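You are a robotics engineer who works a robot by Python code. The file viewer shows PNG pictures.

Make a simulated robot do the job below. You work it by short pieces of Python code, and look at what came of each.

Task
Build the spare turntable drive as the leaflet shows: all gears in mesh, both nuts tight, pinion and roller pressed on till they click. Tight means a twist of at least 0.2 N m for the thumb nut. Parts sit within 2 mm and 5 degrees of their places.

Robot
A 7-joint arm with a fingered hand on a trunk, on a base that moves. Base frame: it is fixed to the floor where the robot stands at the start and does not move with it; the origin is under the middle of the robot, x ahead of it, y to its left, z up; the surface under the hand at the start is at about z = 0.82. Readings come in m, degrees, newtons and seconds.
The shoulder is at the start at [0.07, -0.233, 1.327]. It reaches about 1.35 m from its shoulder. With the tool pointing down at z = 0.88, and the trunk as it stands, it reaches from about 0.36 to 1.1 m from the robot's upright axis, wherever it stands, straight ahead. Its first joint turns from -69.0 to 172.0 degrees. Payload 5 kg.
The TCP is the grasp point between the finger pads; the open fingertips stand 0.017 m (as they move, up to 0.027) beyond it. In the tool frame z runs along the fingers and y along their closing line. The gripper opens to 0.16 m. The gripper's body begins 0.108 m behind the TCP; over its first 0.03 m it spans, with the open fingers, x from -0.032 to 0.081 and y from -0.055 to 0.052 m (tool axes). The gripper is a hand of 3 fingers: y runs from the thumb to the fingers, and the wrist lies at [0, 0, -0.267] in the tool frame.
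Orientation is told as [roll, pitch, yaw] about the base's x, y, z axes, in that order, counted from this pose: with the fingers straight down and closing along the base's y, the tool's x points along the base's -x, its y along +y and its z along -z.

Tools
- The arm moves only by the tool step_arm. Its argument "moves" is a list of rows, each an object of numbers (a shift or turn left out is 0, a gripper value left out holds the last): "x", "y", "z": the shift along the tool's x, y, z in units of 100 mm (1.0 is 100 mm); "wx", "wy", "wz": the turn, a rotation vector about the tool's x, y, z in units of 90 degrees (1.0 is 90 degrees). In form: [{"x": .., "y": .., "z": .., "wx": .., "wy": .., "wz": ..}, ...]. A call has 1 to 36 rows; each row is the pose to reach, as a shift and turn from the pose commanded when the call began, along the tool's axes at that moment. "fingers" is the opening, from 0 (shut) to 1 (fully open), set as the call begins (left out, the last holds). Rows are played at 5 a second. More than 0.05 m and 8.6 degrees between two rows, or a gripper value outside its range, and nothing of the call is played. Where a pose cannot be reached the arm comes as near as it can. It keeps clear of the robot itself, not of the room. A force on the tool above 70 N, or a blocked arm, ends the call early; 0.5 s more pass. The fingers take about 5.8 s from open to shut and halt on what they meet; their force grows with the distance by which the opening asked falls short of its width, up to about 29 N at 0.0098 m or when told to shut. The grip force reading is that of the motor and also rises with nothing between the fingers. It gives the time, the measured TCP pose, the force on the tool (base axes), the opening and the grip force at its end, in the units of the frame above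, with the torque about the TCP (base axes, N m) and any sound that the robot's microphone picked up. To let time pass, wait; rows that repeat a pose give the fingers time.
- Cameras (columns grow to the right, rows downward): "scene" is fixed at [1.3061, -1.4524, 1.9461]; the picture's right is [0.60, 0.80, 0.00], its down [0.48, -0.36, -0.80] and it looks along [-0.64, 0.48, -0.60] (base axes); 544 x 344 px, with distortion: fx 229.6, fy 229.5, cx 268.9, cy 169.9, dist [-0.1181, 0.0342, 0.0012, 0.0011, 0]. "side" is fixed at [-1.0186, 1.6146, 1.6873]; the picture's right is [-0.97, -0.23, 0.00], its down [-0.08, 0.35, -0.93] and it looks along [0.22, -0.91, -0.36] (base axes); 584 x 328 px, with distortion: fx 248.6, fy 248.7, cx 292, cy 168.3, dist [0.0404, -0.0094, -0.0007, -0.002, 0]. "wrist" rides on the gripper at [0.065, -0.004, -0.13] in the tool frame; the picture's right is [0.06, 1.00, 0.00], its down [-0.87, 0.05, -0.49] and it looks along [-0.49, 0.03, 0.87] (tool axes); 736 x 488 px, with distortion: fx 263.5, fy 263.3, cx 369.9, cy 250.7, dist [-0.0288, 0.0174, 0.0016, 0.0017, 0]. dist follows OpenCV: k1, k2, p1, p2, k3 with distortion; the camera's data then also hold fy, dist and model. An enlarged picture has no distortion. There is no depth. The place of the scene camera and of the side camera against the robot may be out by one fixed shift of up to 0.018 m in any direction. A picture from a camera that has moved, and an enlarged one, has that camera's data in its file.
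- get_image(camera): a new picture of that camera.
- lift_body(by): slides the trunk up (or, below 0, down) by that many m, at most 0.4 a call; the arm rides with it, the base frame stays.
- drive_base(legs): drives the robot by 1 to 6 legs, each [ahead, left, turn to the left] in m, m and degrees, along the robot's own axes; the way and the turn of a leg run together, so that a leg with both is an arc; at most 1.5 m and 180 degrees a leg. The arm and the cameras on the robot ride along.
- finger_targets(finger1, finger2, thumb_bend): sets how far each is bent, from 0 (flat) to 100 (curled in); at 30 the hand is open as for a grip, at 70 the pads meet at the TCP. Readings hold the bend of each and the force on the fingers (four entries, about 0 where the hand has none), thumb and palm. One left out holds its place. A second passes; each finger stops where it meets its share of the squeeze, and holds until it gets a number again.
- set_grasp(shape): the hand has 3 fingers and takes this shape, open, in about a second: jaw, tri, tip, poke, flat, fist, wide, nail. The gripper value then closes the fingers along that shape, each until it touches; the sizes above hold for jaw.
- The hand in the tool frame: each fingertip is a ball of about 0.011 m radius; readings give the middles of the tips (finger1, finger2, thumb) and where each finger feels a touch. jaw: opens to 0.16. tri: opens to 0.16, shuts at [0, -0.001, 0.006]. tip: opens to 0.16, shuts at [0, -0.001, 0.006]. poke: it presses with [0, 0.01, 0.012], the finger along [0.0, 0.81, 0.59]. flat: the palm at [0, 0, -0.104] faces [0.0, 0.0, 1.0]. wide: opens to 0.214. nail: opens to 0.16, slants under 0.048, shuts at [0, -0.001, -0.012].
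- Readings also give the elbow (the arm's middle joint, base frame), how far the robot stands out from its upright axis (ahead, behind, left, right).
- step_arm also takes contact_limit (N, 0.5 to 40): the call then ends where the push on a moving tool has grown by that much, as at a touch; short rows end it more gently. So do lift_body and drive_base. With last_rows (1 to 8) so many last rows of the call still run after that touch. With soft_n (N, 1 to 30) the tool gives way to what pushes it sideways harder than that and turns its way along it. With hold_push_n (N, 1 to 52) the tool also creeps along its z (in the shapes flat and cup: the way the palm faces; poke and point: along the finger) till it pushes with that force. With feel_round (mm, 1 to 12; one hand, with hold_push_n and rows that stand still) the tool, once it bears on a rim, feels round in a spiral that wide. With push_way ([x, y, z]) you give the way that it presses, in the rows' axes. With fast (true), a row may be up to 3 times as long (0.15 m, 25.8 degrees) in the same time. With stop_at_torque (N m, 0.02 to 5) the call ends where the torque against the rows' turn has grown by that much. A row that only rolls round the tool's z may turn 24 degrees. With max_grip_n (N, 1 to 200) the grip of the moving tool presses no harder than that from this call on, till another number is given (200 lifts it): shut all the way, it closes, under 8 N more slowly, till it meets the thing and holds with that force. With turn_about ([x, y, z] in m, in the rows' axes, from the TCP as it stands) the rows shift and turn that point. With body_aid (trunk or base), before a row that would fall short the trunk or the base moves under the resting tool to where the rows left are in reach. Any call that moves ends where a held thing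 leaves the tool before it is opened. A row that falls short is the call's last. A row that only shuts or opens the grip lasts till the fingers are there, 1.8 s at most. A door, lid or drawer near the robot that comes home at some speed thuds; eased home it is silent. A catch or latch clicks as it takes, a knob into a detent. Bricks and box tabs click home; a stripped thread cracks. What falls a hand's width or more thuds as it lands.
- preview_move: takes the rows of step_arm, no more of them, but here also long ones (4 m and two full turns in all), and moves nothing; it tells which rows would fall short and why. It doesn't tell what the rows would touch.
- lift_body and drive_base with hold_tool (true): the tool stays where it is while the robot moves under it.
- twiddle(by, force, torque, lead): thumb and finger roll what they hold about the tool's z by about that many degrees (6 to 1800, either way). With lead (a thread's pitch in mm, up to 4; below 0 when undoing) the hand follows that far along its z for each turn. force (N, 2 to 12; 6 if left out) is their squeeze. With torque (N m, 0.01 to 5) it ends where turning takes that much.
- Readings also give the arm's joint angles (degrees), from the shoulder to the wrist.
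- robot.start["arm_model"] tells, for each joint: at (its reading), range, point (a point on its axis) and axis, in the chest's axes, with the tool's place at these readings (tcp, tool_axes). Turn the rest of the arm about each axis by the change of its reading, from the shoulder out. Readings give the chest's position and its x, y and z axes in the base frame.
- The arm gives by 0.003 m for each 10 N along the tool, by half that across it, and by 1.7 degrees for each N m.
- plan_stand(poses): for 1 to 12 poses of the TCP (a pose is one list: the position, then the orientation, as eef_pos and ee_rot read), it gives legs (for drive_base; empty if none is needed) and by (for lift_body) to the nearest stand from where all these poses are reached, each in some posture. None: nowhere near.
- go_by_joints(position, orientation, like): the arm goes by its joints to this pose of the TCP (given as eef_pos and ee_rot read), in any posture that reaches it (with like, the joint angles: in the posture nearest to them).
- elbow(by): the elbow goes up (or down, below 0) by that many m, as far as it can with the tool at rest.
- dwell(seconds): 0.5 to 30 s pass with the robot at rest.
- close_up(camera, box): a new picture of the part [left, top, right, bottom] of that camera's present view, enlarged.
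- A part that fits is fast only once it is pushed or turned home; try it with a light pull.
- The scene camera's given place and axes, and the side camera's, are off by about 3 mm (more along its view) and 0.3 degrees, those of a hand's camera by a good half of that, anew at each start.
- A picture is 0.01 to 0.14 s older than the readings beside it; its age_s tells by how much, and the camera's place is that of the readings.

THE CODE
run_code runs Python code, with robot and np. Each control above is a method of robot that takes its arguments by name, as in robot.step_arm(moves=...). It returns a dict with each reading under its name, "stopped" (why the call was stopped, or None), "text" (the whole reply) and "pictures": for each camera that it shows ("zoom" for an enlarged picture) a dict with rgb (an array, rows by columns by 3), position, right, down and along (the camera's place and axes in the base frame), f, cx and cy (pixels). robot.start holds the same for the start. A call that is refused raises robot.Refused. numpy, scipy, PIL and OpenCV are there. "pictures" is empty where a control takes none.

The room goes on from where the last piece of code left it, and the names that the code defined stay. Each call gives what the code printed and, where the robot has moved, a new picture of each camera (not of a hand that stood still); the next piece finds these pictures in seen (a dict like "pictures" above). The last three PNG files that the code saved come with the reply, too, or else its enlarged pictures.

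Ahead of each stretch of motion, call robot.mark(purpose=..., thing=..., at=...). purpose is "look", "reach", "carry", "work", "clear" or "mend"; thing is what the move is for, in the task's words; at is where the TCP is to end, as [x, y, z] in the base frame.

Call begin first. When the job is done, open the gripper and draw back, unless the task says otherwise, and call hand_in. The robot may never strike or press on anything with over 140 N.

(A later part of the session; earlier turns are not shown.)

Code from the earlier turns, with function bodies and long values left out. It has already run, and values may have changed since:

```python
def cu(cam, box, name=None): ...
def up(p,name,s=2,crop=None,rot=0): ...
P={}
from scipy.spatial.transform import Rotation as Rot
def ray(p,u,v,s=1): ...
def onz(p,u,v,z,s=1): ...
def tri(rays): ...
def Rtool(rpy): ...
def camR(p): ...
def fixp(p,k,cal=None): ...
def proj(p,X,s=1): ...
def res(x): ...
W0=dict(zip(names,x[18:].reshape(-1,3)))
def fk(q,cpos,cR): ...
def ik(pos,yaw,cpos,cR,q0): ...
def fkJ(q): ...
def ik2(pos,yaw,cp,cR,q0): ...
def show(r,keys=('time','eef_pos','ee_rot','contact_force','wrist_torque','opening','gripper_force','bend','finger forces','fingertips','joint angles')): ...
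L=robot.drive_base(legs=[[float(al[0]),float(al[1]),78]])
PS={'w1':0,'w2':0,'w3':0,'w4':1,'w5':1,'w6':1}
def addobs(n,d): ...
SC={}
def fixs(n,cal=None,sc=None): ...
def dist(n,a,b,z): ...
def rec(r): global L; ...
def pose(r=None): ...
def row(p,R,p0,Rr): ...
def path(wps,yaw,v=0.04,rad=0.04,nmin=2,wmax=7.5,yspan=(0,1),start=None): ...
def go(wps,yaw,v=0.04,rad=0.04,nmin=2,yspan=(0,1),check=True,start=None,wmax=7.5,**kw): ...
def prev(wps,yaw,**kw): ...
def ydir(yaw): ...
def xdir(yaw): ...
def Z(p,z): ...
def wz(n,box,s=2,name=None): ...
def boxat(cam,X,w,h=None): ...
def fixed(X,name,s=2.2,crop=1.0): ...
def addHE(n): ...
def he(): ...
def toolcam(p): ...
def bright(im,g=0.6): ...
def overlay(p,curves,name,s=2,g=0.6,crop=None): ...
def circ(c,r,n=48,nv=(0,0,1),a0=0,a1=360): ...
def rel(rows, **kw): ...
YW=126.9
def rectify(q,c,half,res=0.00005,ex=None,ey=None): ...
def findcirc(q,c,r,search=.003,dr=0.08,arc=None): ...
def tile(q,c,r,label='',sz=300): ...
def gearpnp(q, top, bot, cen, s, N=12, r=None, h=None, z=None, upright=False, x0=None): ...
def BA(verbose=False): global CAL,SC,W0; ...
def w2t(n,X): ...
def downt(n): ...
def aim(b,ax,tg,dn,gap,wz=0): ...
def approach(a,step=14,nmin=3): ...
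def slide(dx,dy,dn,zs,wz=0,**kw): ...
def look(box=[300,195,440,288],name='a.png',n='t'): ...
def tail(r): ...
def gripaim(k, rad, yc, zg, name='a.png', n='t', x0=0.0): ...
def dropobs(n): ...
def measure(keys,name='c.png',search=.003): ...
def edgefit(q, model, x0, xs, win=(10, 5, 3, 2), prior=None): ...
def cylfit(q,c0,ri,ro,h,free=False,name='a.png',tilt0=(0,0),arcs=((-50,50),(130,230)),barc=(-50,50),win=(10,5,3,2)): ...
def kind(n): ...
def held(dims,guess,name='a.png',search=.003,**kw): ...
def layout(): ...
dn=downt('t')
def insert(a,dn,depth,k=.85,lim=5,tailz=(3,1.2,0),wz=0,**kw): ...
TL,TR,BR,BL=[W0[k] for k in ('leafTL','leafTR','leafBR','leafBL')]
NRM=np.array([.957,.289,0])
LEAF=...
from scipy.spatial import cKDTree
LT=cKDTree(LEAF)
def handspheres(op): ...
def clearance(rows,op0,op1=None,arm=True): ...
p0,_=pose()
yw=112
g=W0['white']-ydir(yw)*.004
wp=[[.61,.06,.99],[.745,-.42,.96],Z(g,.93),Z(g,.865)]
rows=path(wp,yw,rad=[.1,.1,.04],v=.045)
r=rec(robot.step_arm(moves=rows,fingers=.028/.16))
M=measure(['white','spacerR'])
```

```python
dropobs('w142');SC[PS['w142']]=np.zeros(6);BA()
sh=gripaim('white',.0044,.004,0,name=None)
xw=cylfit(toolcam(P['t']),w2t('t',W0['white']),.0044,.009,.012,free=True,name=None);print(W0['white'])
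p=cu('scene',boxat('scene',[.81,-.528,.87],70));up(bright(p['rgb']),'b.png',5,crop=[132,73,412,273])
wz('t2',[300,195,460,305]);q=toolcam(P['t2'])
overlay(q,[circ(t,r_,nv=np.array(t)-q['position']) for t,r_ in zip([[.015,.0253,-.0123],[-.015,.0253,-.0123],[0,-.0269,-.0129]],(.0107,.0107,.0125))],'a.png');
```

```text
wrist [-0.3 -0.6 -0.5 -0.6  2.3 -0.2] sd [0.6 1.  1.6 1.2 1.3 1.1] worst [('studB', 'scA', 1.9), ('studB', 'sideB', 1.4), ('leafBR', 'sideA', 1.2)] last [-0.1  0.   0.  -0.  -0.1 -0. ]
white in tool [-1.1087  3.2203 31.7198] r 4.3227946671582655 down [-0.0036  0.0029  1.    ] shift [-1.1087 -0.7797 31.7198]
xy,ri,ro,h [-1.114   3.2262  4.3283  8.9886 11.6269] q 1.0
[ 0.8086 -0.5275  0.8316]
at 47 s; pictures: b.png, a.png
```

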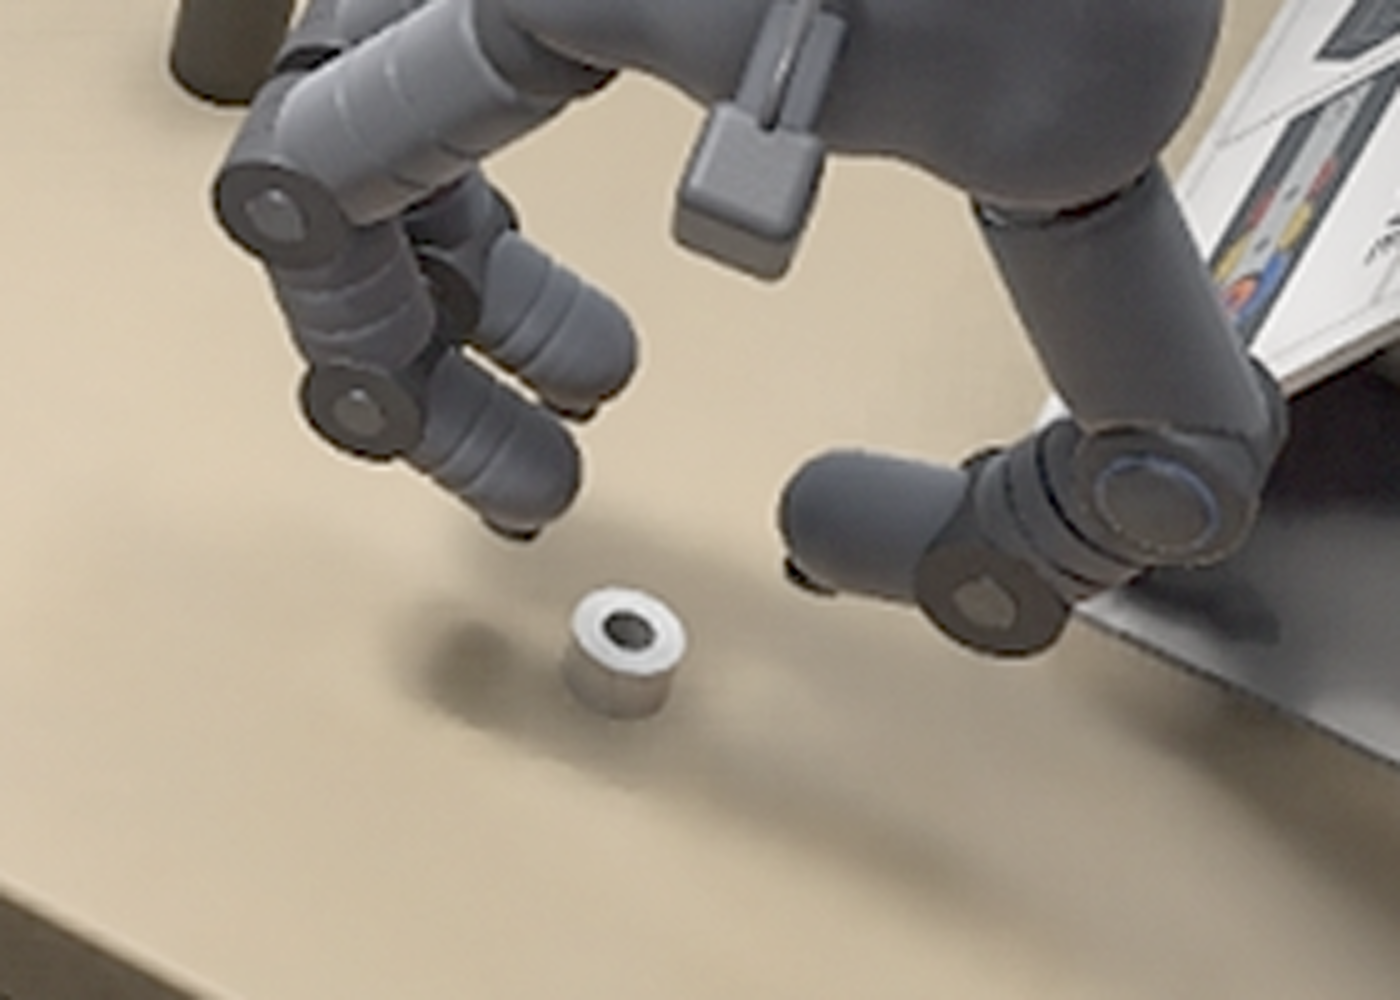

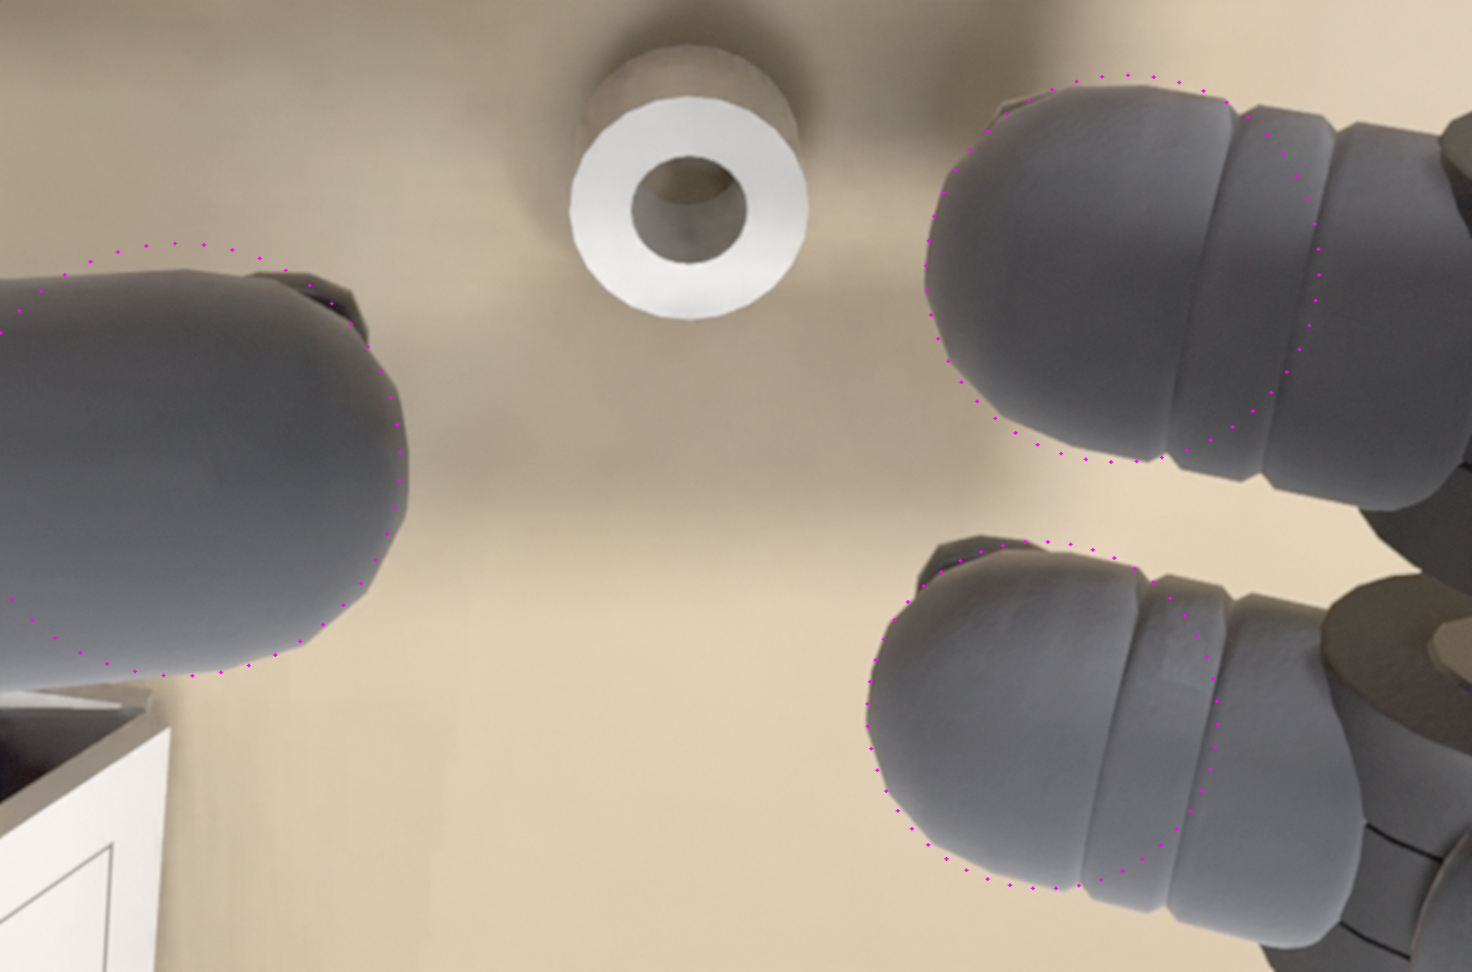

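```python
WHITE=tuple(xw[2:5])
def touchdown(dx,dy,d,lim=1.5,**kw):
    zs=list(np.linspace(0,d-3.5,int(np.ceil((d-3.5)/5))+1)[1:])+[d-1.8,d-.6,d+.4,d+1.4,d+2.4,d+3.4]
    return rel([[dx*min(1,z/(.5*d)),dy*min(1,z/(.5*d)),z] for z in zs],contact_limit=lim,**kw)
r=touchdown(-0.9,-0.9,43.3)
def held(dims,guess,name='a.png',search=.003,box=[300,200,440,293],**kw):
    wz('t',box);q=toolcam(P['t']);c,_=findcirc(q,np.array(guess),dims[0],search);return cylfit(q,c,*dims,name=name,**kw)
c,n=held(WHITE,[0,.004,-.0116])
```

```text
time=49.8 | eef_pos=[0.8122, -0.5266, 0.8185] | ee_rot=[-0.3, 0.3, 112.0] | contact_force=[-0.5, -0.3, -0.1] | wrist_torque=[0.0, -0.04, 0.01] | opening=0.0286 | gripper_force=0.1 | bend=[68.0, 68.0, 54.0] | finger forces=[0.0, 0.0, 0.0, 0.1, 0.1, 0.0] | fingertips=[[0.0155, 0.0253, -0.0123], [-0.0154, 0.0254, -0.0125], [0.0007, -0.0269, -0.0129]] | joint angles=[39.3, 124.8, -123.3, 91.7, -11.3, 23.9, -58.4] | stopped= stopped in row 14: the force on the tool changed by as much as was asked; the commanded pose now lies on the row's line, as far along as the tool got
   extra {"joints allow a turn about the tool's z of": [260.0, -140.0], 'stopped in row 14': "the force on the tool changed by as much as was asked; the commanded pose now lies on the row's line, as far along as the tool got"}
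top [  0.1611   4.1129 -13.2591] bottom [ 0.1912  4.1454 -1.6323] tilt [-0.1602  0.1484] q 1.0
at 50 s; pictures: scene, wrist, side, a.png
```

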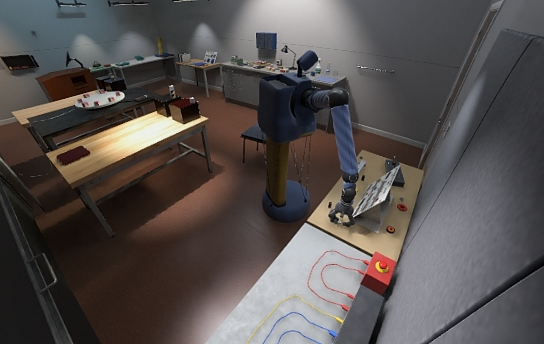

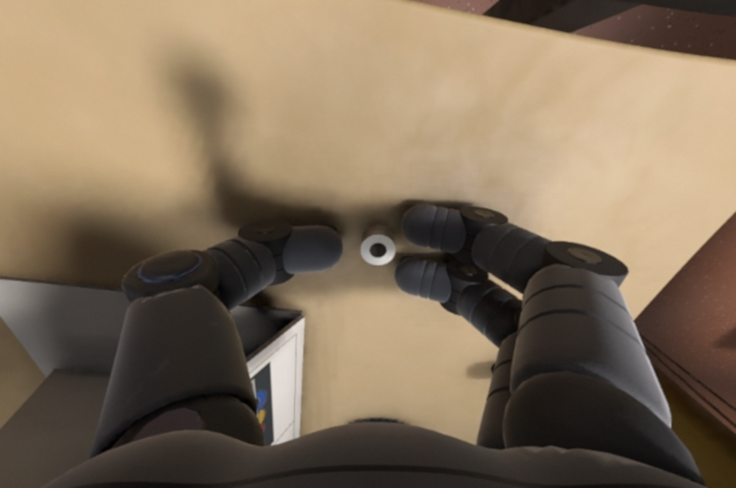

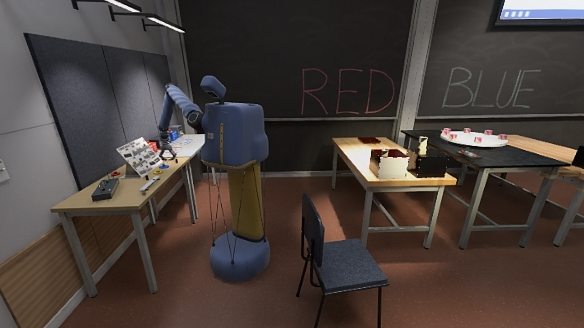

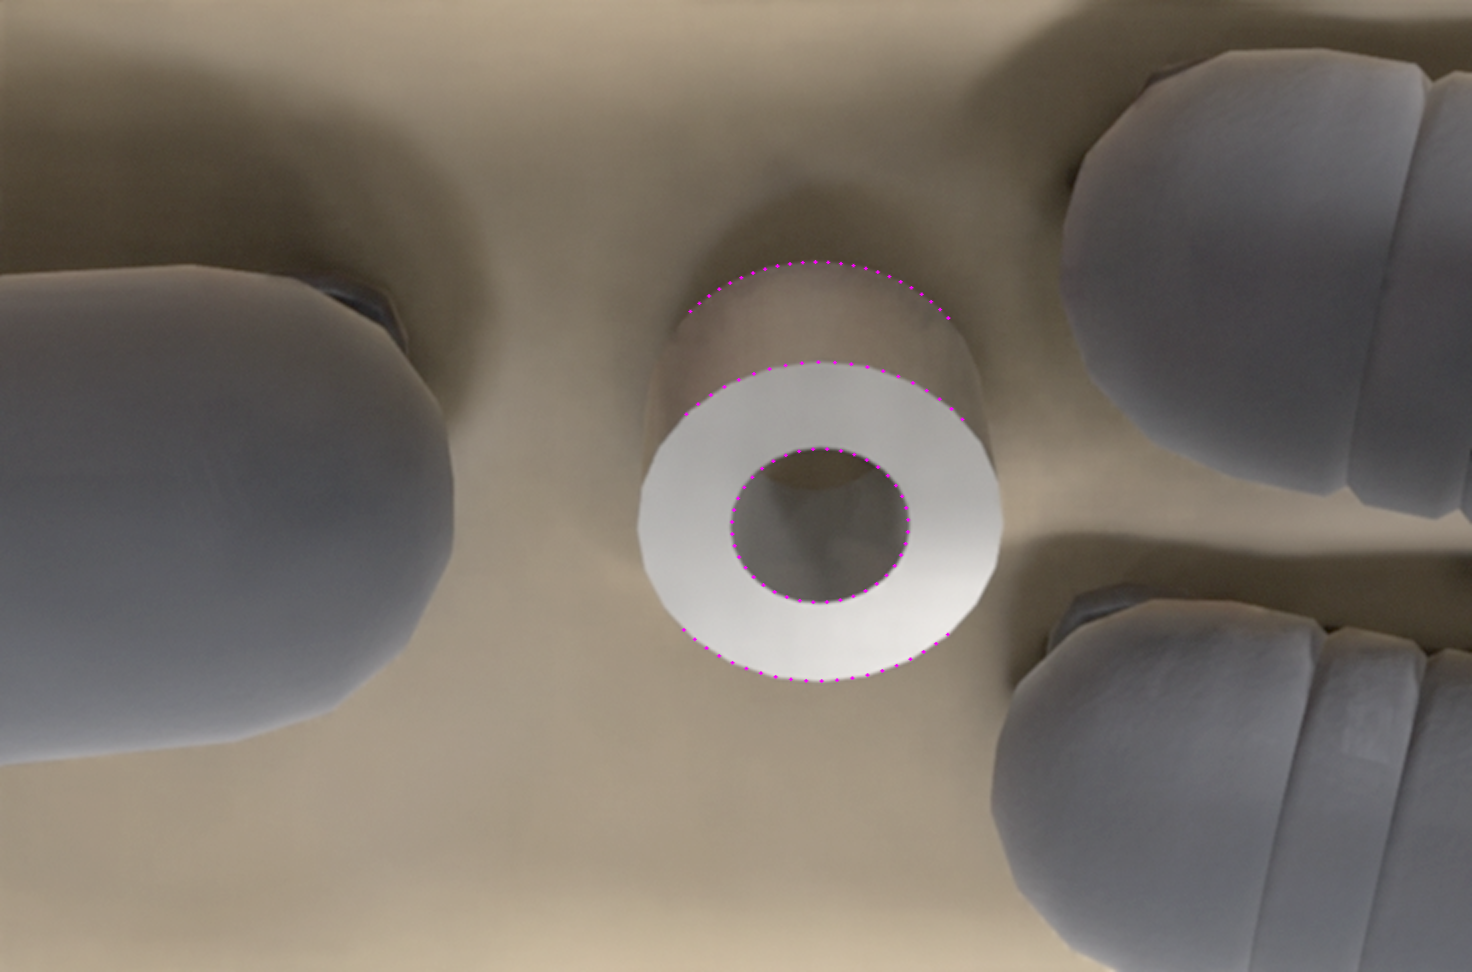

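```python
r=rel([[0,0,0]]*2,fingers=0,max_grip_n=5,hold_push_n=2)
c,n=held(WHITE,[0,.0045,-.013],barc=(-60,-15),arcs=((-80,80),(100,260)))
p=cu('scene',boxat('scene',[.81,-.528,.84],70));up(bright(p['rgb']),'b.png',5,crop=[132,73,412,273])
```

```text
time=52.3 | eef_pos=[0.812, -0.5262, 0.818] | ee_rot=[-0.3, 0.3, 112.0] | contact_force=[-0.4, 0.2, 1.1] | wrist_torque=[-0.03, 0.02, -0.01] | opening=0.006 | gripper_force=4.6 | bend=[74.0, 74.0, 59.0] | finger forces=[1.9, 2.1, 0.1, 0.0, 3.0, 0.0] | fingertips=[[0.0148, 0.0118, -0.0121], [-0.0146, 0.0117, -0.0115], [0.0, -0.0153, -0.0129]] | joint angles=[39.3, 124.8, -123.3, 91.7, -11.3, 23.8, -58.3] | stopped= None
   extra {'mean force': [0.09, 0.11, 1.66], 'touch': [[0.0106, 0.0058, -0.0096], [-0.009, 0.0084, -0.0099], [0.0001, -0.007, -0.0127]], "joints allow a turn about the tool's z of": [260.0, -140.0]}
top [  0.267    2.3559 -13.845 ] bottom [ 0.2865  2.3916 -2.2182] tilt [-0.1763  0.0959] q 0.89
at 52 s; pictures: scene, wrist, side, a.png, b.png
```

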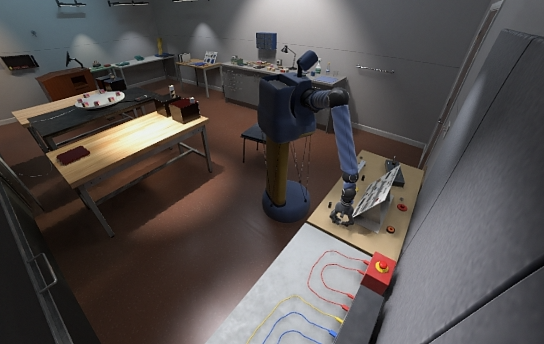

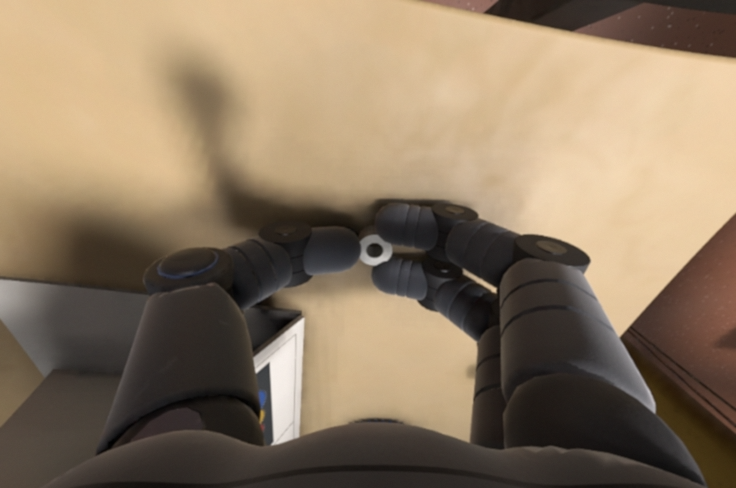

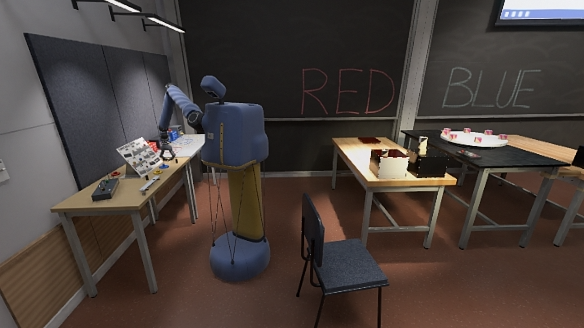

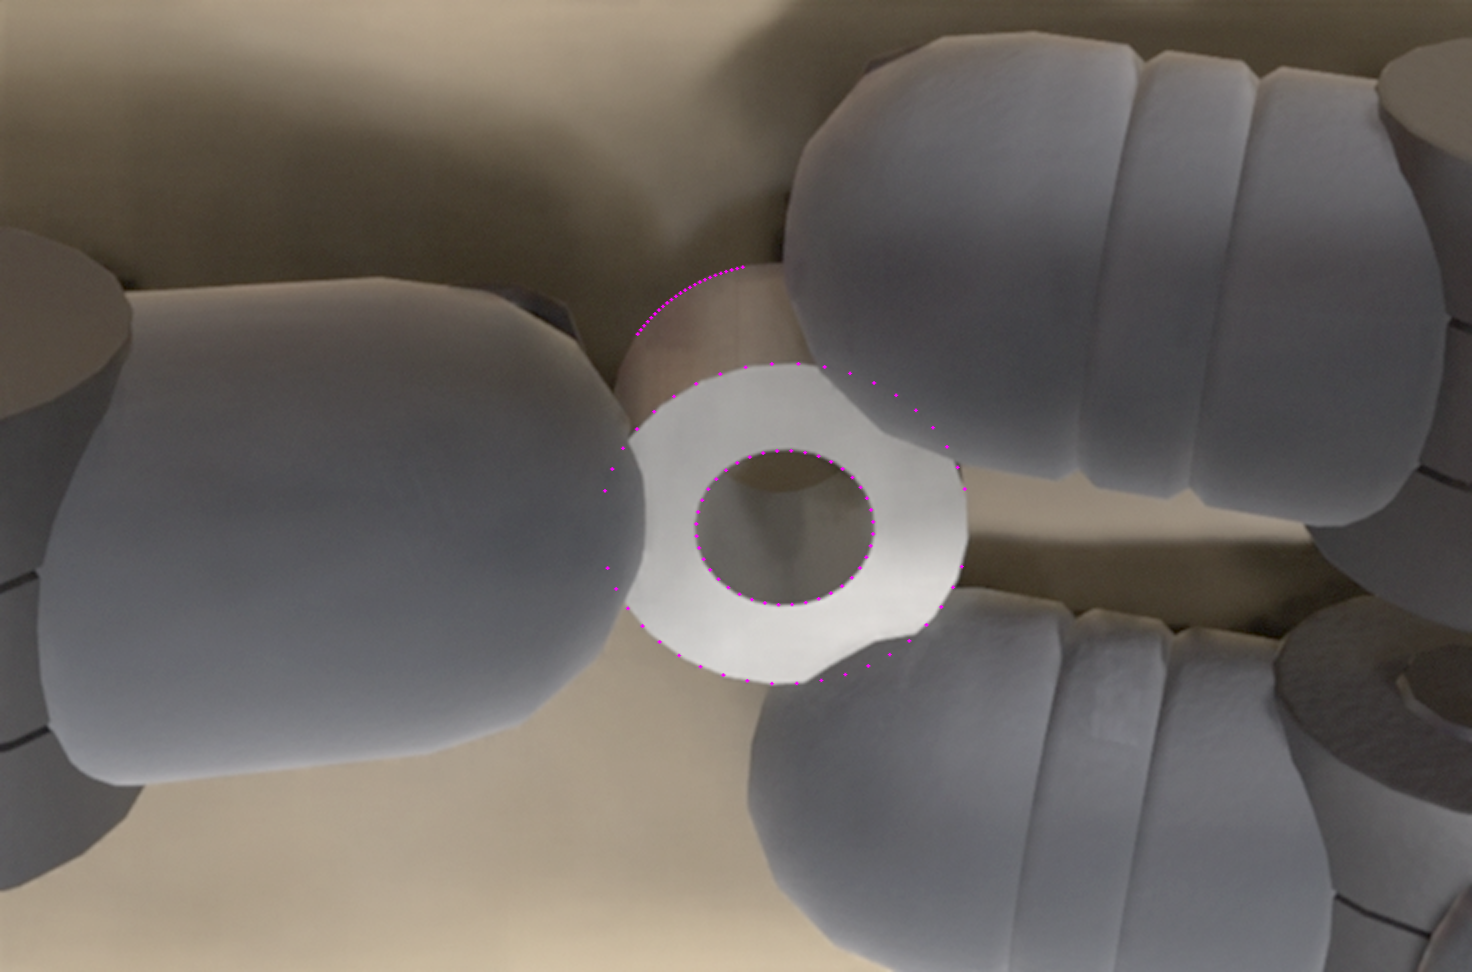

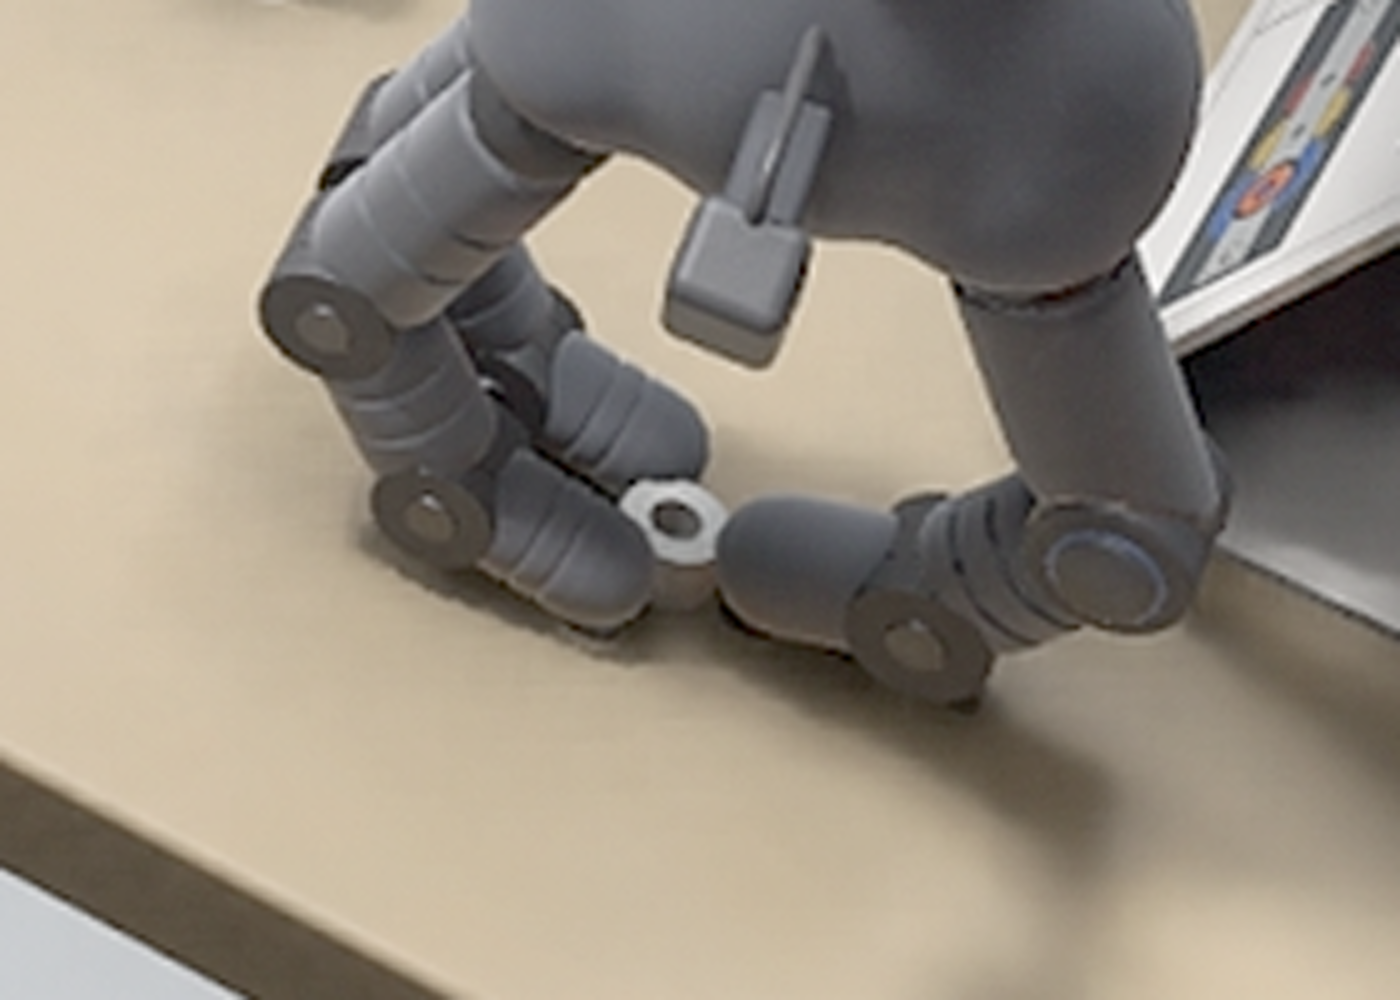

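```python
tg=W0['pin2']-ydir(YW)*0.0024
robot.mark(purpose='carry',thing='white sleeve',at=Z(tg,.872).tolist())
r=rel([[0,0,-z] for z in (4,12,20,28)])
kww=dict(barc=(-60,-15),arcs=((-55,5),(180,235)))
c,n=held(WHITE,c,**kww)
if r['gripper_force']>3 and abs(c[2]+.0138)<.002:
    p0,_=pose()
    rows=path([Z(p0,.92),[.745,-.42,.95],[.615,.03,.97],Z(tg,.965),Z(tg,.932)],YW,rad=[.04,.1,.1,.025],v=.04);clearance(rows,.01)
    r=rec(robot.step_arm(moves=rows));show(r)
    M=measure(['pin3','pin1','studB','studA','brH3']);BA()
    c,n=held(WHITE,c,**kww);dn=downt('t')
    a=aim(c+n*WHITE[2],n,w2t('t',W0['pin2']),dn,0);print(a)
```

```text
time=53.5 | eef_pos=[0.8115, -0.5261, 0.844] | ee_rot=[-0.3, 0.3, 112.0] | contact_force=[0.1, 0.1, -0.8] | wrist_torque=[0.01, 0.01, 0.04] | opening=0.0057 | gripper_force=5.1 | bend=[74.0, 74.0, 59.0] | finger forces=[2.0, 1.9, 0.0, 0.1, 3.6, 0.1] | fingertips=[[0.015, 0.0106, -0.0118], [-0.0146, 0.0117, -0.0115], [0.0, -0.0162, -0.0136]] | joint angles=[37.1, 126.7, -121.0, 92.9, -11.8, 24.9, -58.5] | stopped= None
   extra {'touch': [[0.008, 0.0058, -0.0118], [-0.0083, 0.0072, -0.0124], [0.001, -0.0057, -0.0125]], "joints allow a turn about the tool's z of": [260.0, -140.0]}
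top [  0.234    2.6664 -13.6742] bottom [ 0.2121  2.5567 -2.0479] tilt [ 0.5406 -0.1076] q 0.95
hand [40, 45, 50, 49, 59, 68, 74, 77, 78, 78, 79, 80, 80, 81, 81, 87, 102, 120, 135, 131, 129, 136, 150, 167, 173, 174] 
arm 139 q end [-26. 117.  -9. 100. -50.  18. -29.]
time=59.8 | eef_pos=[0.7581, 0.2228, 0.9349] | ee_rot=[0.2, -0.3, 126.8] | contact_force=[-0.1, 0.4, 0.5] | wrist_torque=[0.02, 0.01, 0.03] | opening=0.0048 | gripper_force=5.3 | bend=[74.0, 74.0, 59.0] | finger forces=[2.1, 2.2, 0.0, 0.0, 3.9, 0.0] | fingertips=[[0.015, 0.0106, -0.0118], [-0.015, 0.0111, -0.012], [-0.0006, -0.016, -0.0127]] | joint angles=[-23.0, 118.3, -11.5, 102.0, -48.7, 18.1, -27.9] | stopped= None
   extra {'touch': [[0.0087, 0.0059, -0.0126], [-0.0074, 0.0072, -0.0122], [0.0012, -0.0054, -0.0122]], "joints allow a turn about the tool's z of": [210.0, -160.0]}
w143 pin3 off [0.88 0.92 0.  ] r 2.83
w144 pin1 off [0.93 1.01 0.  ] r 2.84
w145 studA off [1.12 0.86 0.  ] r 3.02
w146 brH3 off [0.78 0.92 0.  ] r 4.62
wrist [-0.2 -0.5 -0.6 -0.7  2.4 -0.3] sd [0.6 1.  1.6 1.2 1.3 1.1] worst [('studB', 'scA', 1.9), ('studB', 'sideB', 1.4), ('leafBR', 'sideA', 1.2)] last [ 1.2 -0.3 -0.  -0.9  0.2 -0.5]
top [  0.302    2.5029 -13.7501] bottom [ 0.0842  3.0002 -2.1359] tilt [-2.4513 -1.0733] q 0.95
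[ 1.2671 -1.6101 16.1185 -0.0128  2.5513  1.415 ]
at 60 s; pictures: scene, wrist, side, c.png, a.png
```

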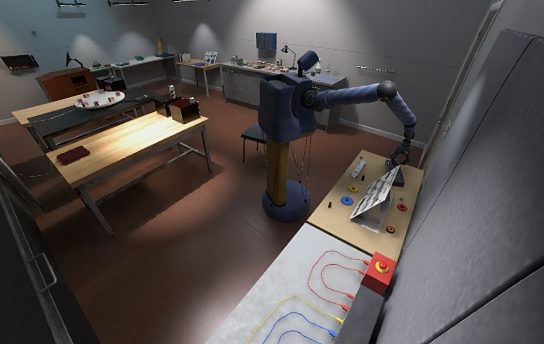

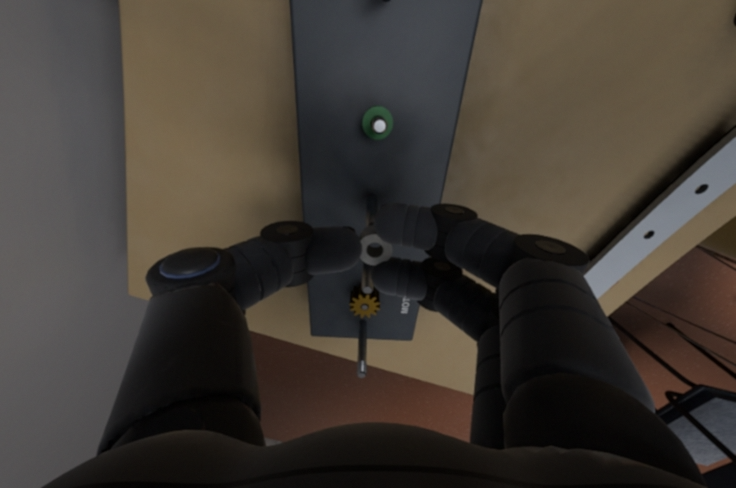

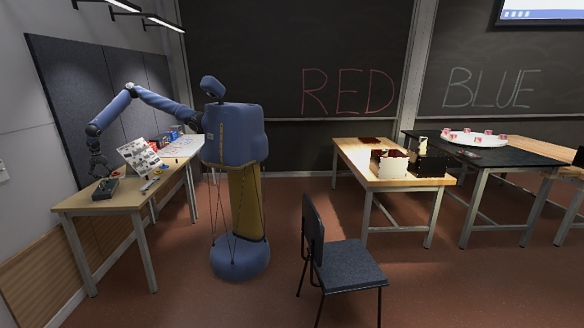

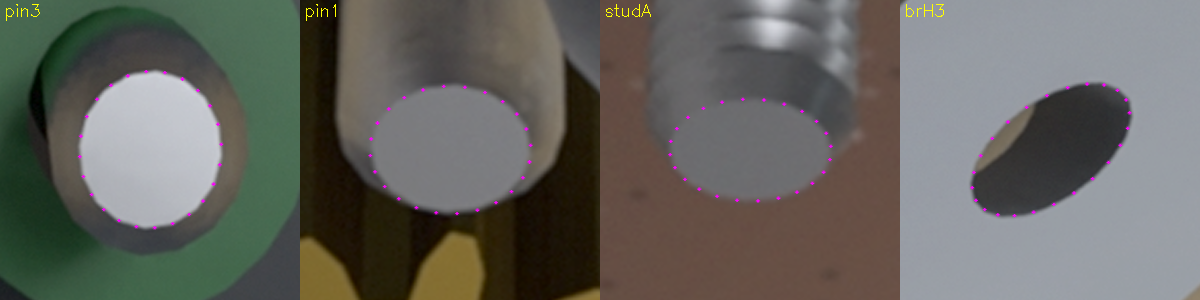

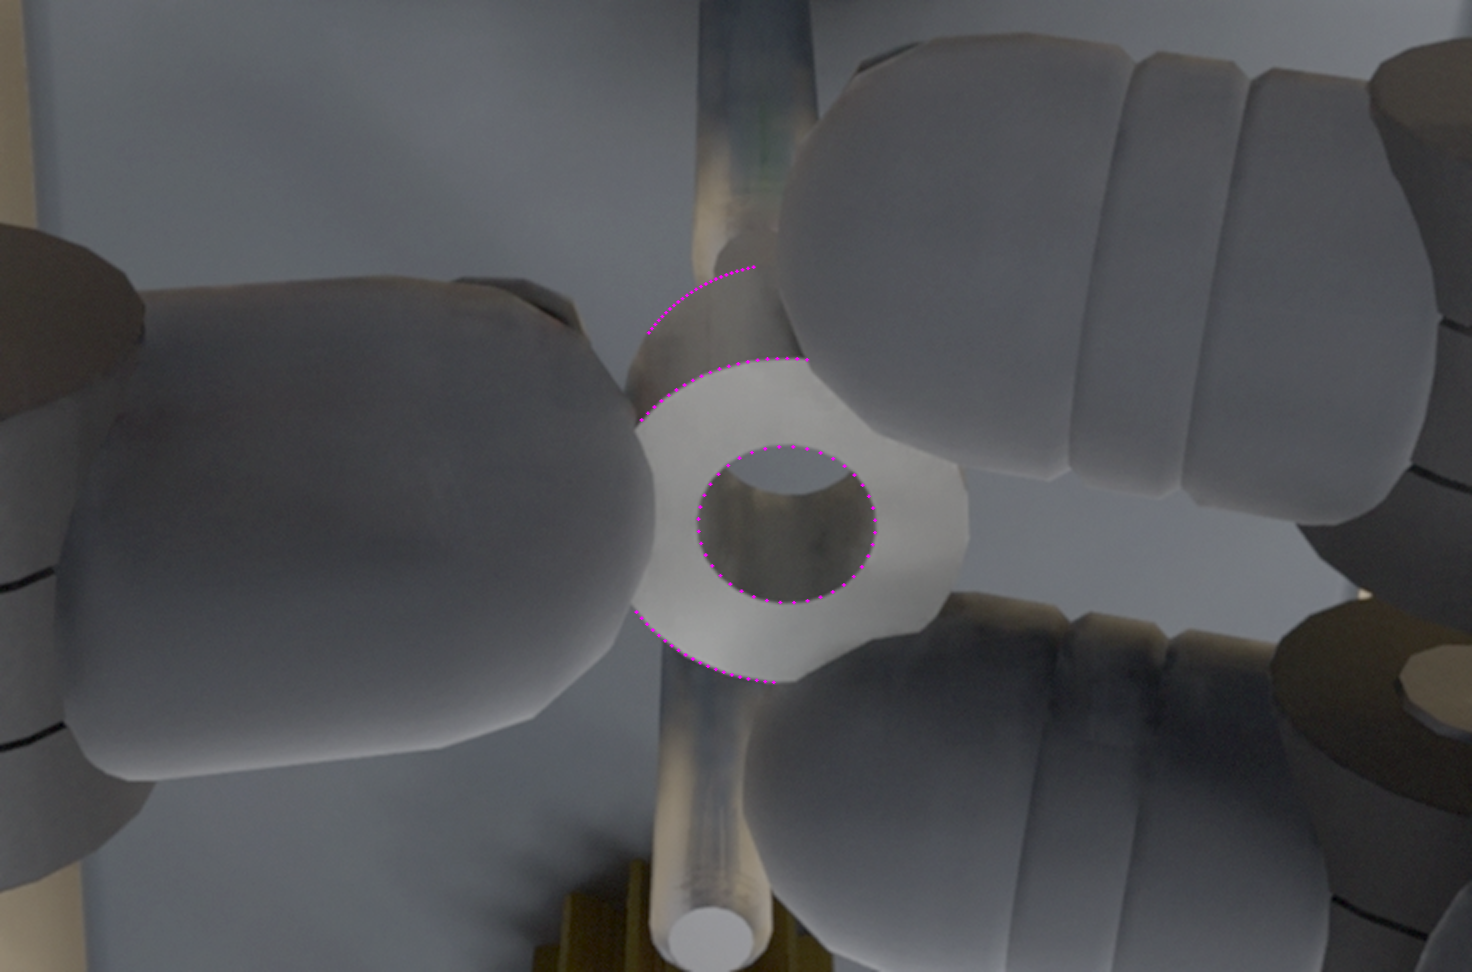

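```python
a=aim(c+n*WHITE[2],n+dn,w2t('t',W0['pin2']),dn,.0025)
r=rel(approach(a,step=12))
M=measure(['pin3','pin1','studA']);BA()
c,n=held(WHITE,c,name='b.png',**kww);dn=downt('t')
a=aim(c+n*WHITE[2],dn,w2t('t',W0['pin2']),dn,0);print(a)
if np.hypot(a[0],a[1])<1.6:
    r=insert(a,dn,48.5,lim=6)
    look()
```

```text
time=60.9 | eef_pos=[0.7615, 0.2235, 0.9231] | ee_rot=[-1.2, 0.4, 126.9] | contact_force=[-0.6, -0.1, -0.5] | wrist_torque=[-0.03, 0.0, 0.01] | opening=0.0048 | gripper_force=5.0 | bend=[74.0, 74.0, 59.0] | finger forces=[2.3, 2.2, 0.0, 0.0, 3.9, 0.1] | fingertips=[[0.015, 0.0106, -0.0118], [-0.015, 0.0111, -0.012], [-0.0006, -0.016, -0.0127]] | joint angles=[-24.3, 117.9, -11.1, 102.3, -48.0, 15.7, -27.4] | stopped= None
   extra {'touch': [[0.0089, 0.0059, -0.0113], [-0.0081, 0.0065, -0.0118], [0.0017, -0.0051, -0.0131]], "joints allow a turn about the tool's z of": [210.0, -160.0]}
w147 pin3 off [-0.95 -0.55  0.  ] r 2.84
w148 pin1 off [-1.32 -0.08  0.  ] r 2.85
w149 studA off [-1.6   0.34  0.  ] r 3.04
wrist [-0.2 -0.6 -0.5 -0.7  2.3 -0.3] sd [0.6 1.  1.5 1.2 1.3 1.1] worst [('studB', 'scA', 1.9), ('studB', 'sideB', 1.4), ('leafBR', 'sideA', 1.2)] last [-0.9 -0.4  0.5  0.2 -0.4 -0.2]
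top [  0.3309   2.4826 -13.5787] bottom [ 0.09    2.9511 -1.9637] tilt [-2.3097 -1.1874] q 1.0
[-0.4497  0.5265  2.8876  0.      0.      0.    ]
time=64.3 | eef_pos=[0.7602, 0.2233, 0.8711] | ee_rot=[-1.2, 0.4, 126.9] | contact_force=[-3.0, 1.6, 1.0] | wrist_torque=[-0.02, -0.03, 0.04] | opening=0.0044 | gripper_force=4.7 | bend=[74.0, 74.0, 59.0] | finger forces=[2.2, 3.8, 0.0, 0.0, 3.4, 0.0] | fingertips=[[0.015, 0.0106, -0.0118], [-0.015, 0.0111, -0.012], [-0.0006, -0.016, -0.0127]] | joint angles=[-31.0, 115.9, -8.0, 100.8, -45.5, 13.0, -27.6] | stopped= None
   extra {'touch': [[0.0079, 0.0064, -0.0118], [-0.0081, 0.0074, -0.0107], [0.0012, -0.0059, -0.0136]], "joints allow a turn about the tool's z of": [210.0, -170.0]}
at 64 s; pictures: scene, wrist, side, c.png, b.png, a.png
```

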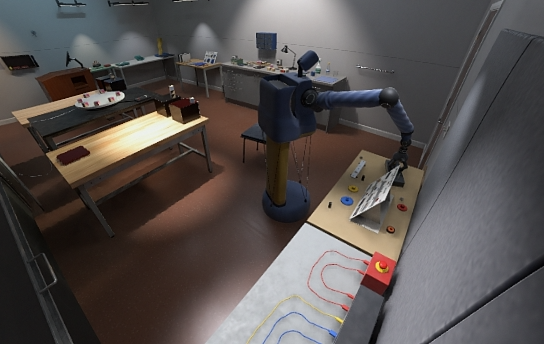

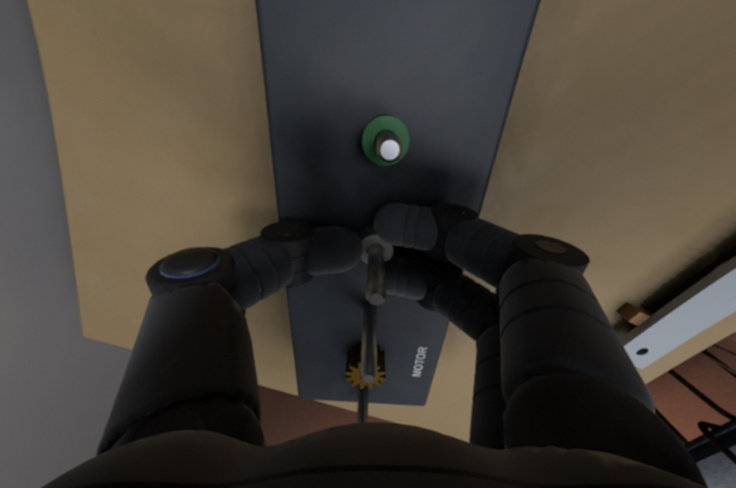

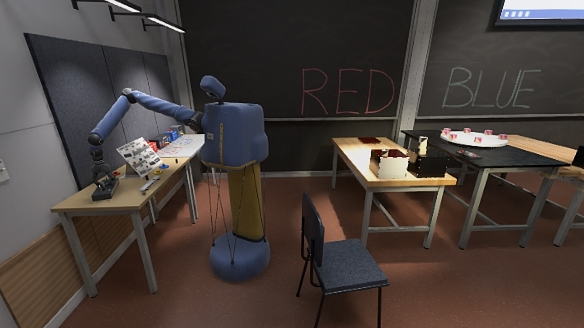

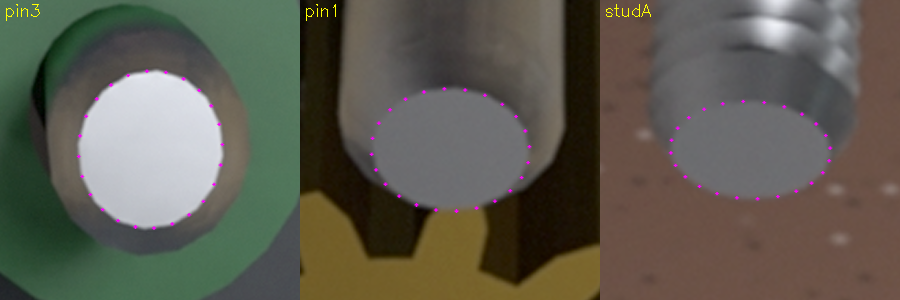

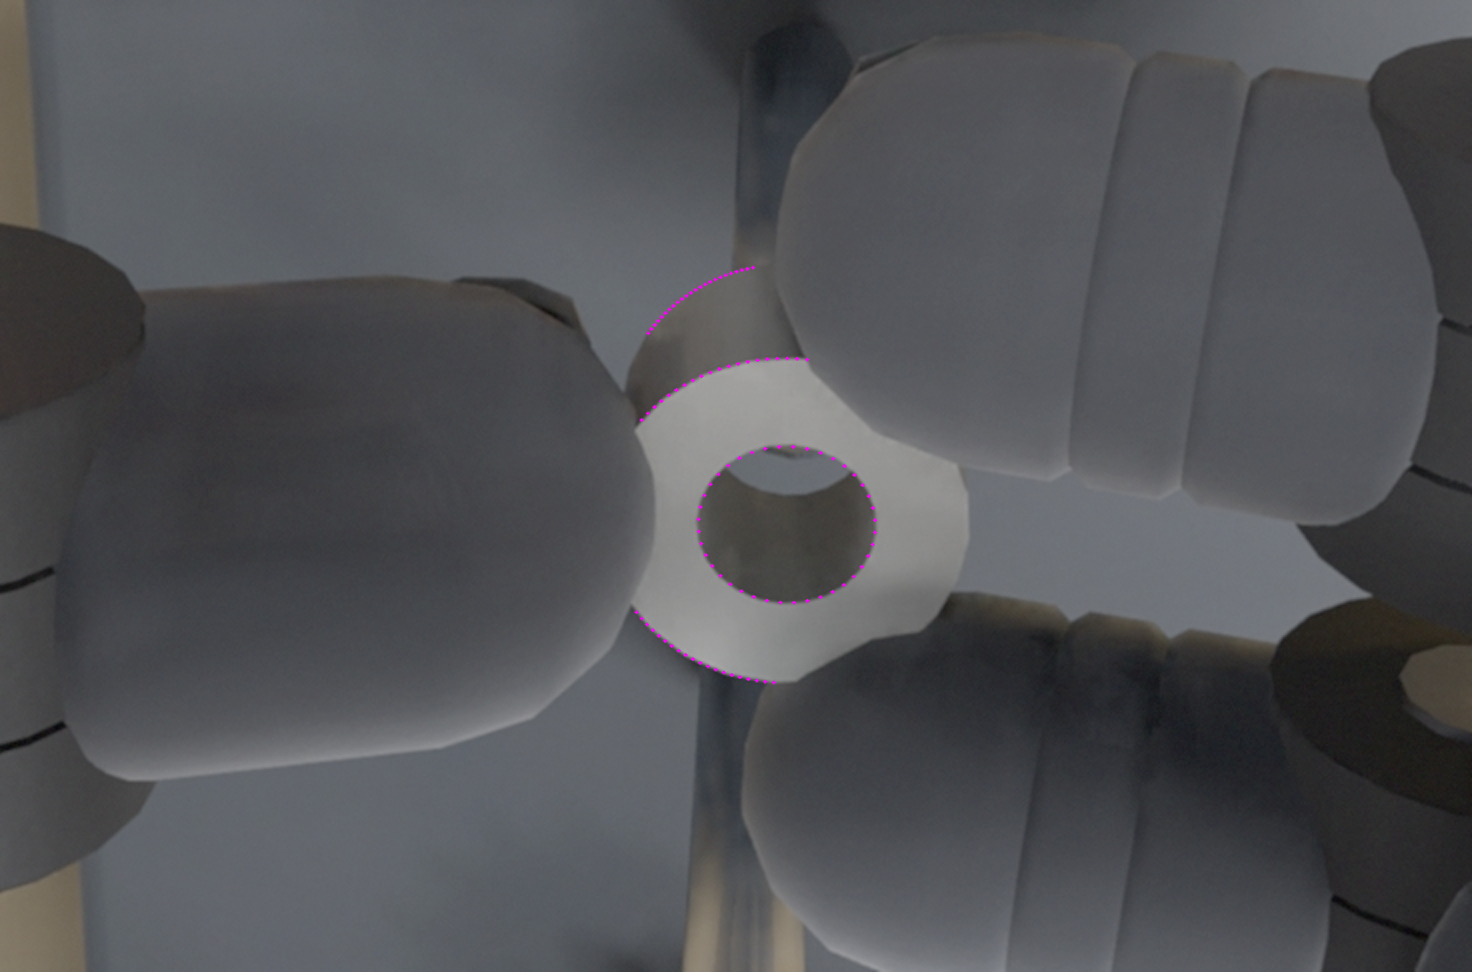

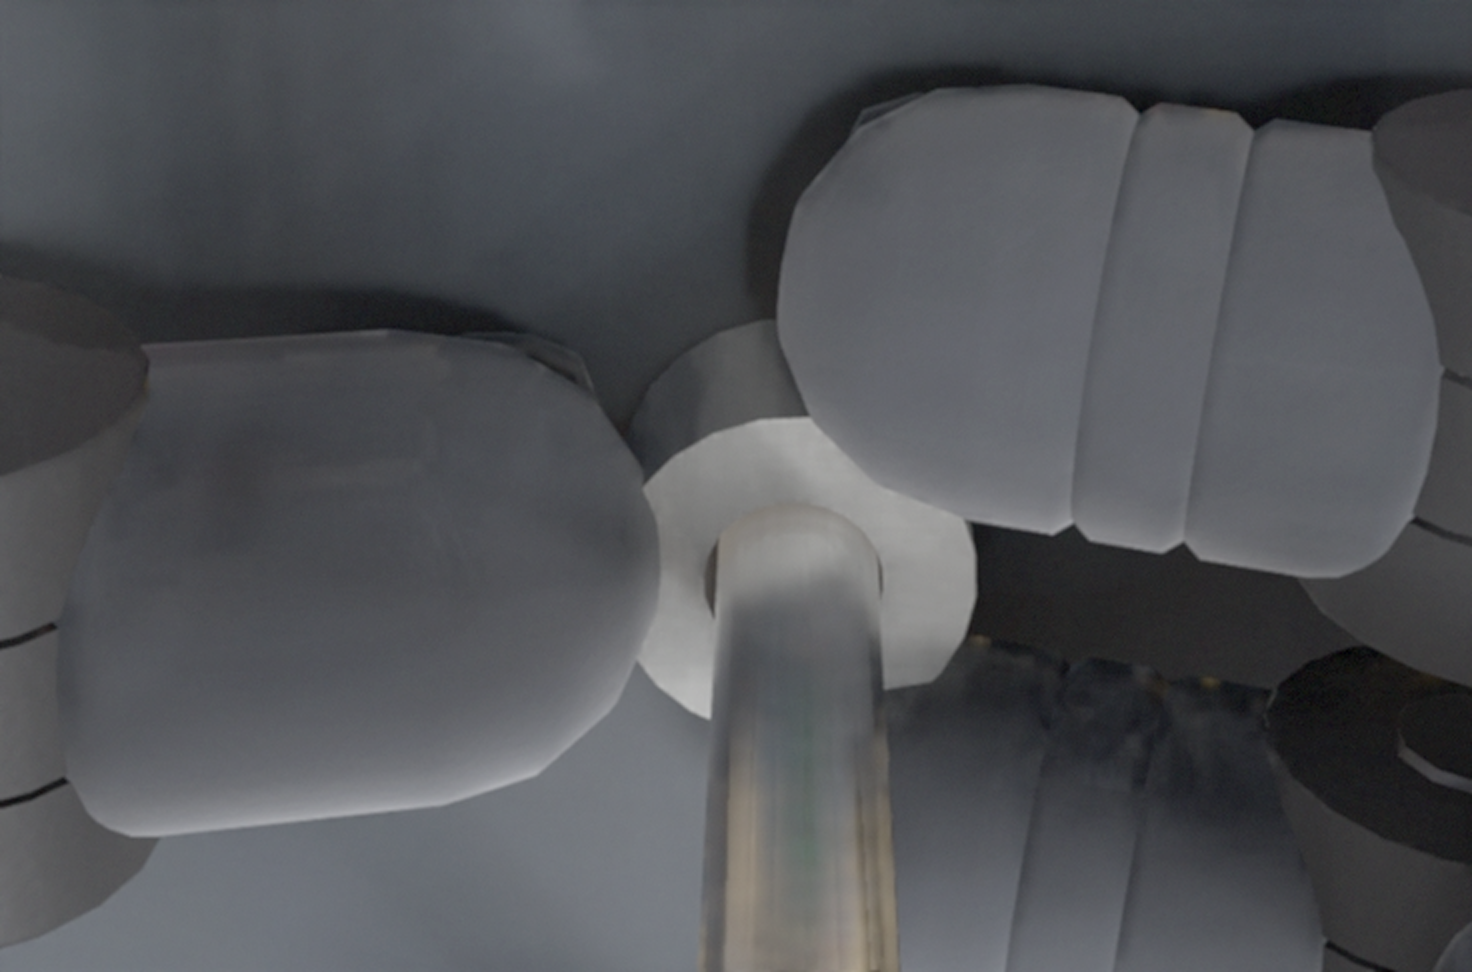

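```python
robot.mark(purpose='clear',thing='white sleeve',at=[0.76,0.223,0.96])
r=rel([[0,0,0]],fingers=0.028/0.16)
def fullcam(n):
    qw=dict(robot.start['pictures']['wrist']);qw.update({k:fixs(n)[k] for k in ('position','right','down','along')});return qw
qs=fixp(robot.start['pictures']['side'],'side')
o1,d1=ray(fullcam('w133'),187,78);o3,d3=ray(fullcam('w133'),0,47)
for uv in [(25,33),(52,112)]:
    o2,d2=ray(qs,*uv);t=np.linalg.solve(np.c_[d1[:2],-d2[:2]],(o2-o1)[:2]);X=o1+t[0]*d1;print(X,X@NRM)
    Y=o3+d3*(X[2]-o3[2])/d3[2];print('  ',Y,Y@NRM)
print('table far edge',[onz(fullcam('w133'),*uv,.82)@NRM for uv in [(193,0),(176,215)]])
p=cu('side',[15,20,135,215]);up(bright(p['rgb']),'a.png',2.5);P['sideW']=p
p=cu('scene',[385,120,465,215]);up(bright(p['rgb']),'b.png',2.5);P['scW']=p
```

```text
time=65.7 | eef_pos=[0.7607, 0.2233, 0.8711] | ee_rot=[-1.2, 0.4, 126.9] | contact_force=[-0.9, -0.1, 0.5] | wrist_torque=[-0.01, -0.03, 0.02] | opening=0.0262 | gripper_force=0.2 | bend=[68.0, 68.0, 53.0] | finger forces=[0.1, 0.0, 0.0, 0.0, 0.0, 0.0] | fingertips=[[0.0148, 0.0241, -0.0117], [-0.0152, 0.0243, -0.011], [-0.0002, -0.0266, -0.0129]] | joint angles=[-31.0, 115.9, -8.0, 100.8, -45.5, 12.9, -27.6] | stopped= None
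   extra {'mean force': [-1.02, 0.28, 0.18], "joints allow a turn about the tool's z of": [210.0, -170.0]}
[0.9978 0.236  0.7801] 1.0230859340887248
   [1.135  0.3276 0.7801] 1.1808387560062816
[1.0027 0.2393 0.7699] 1.0287531603161397
   [1.1442 0.3338 0.7699] 1.1914556362046997
table far edge [np.float64(1.000059552930953), np.float64(1.0012929155498602)]
at 66 s; pictures: scene, wrist, side, a.png, b.png
```

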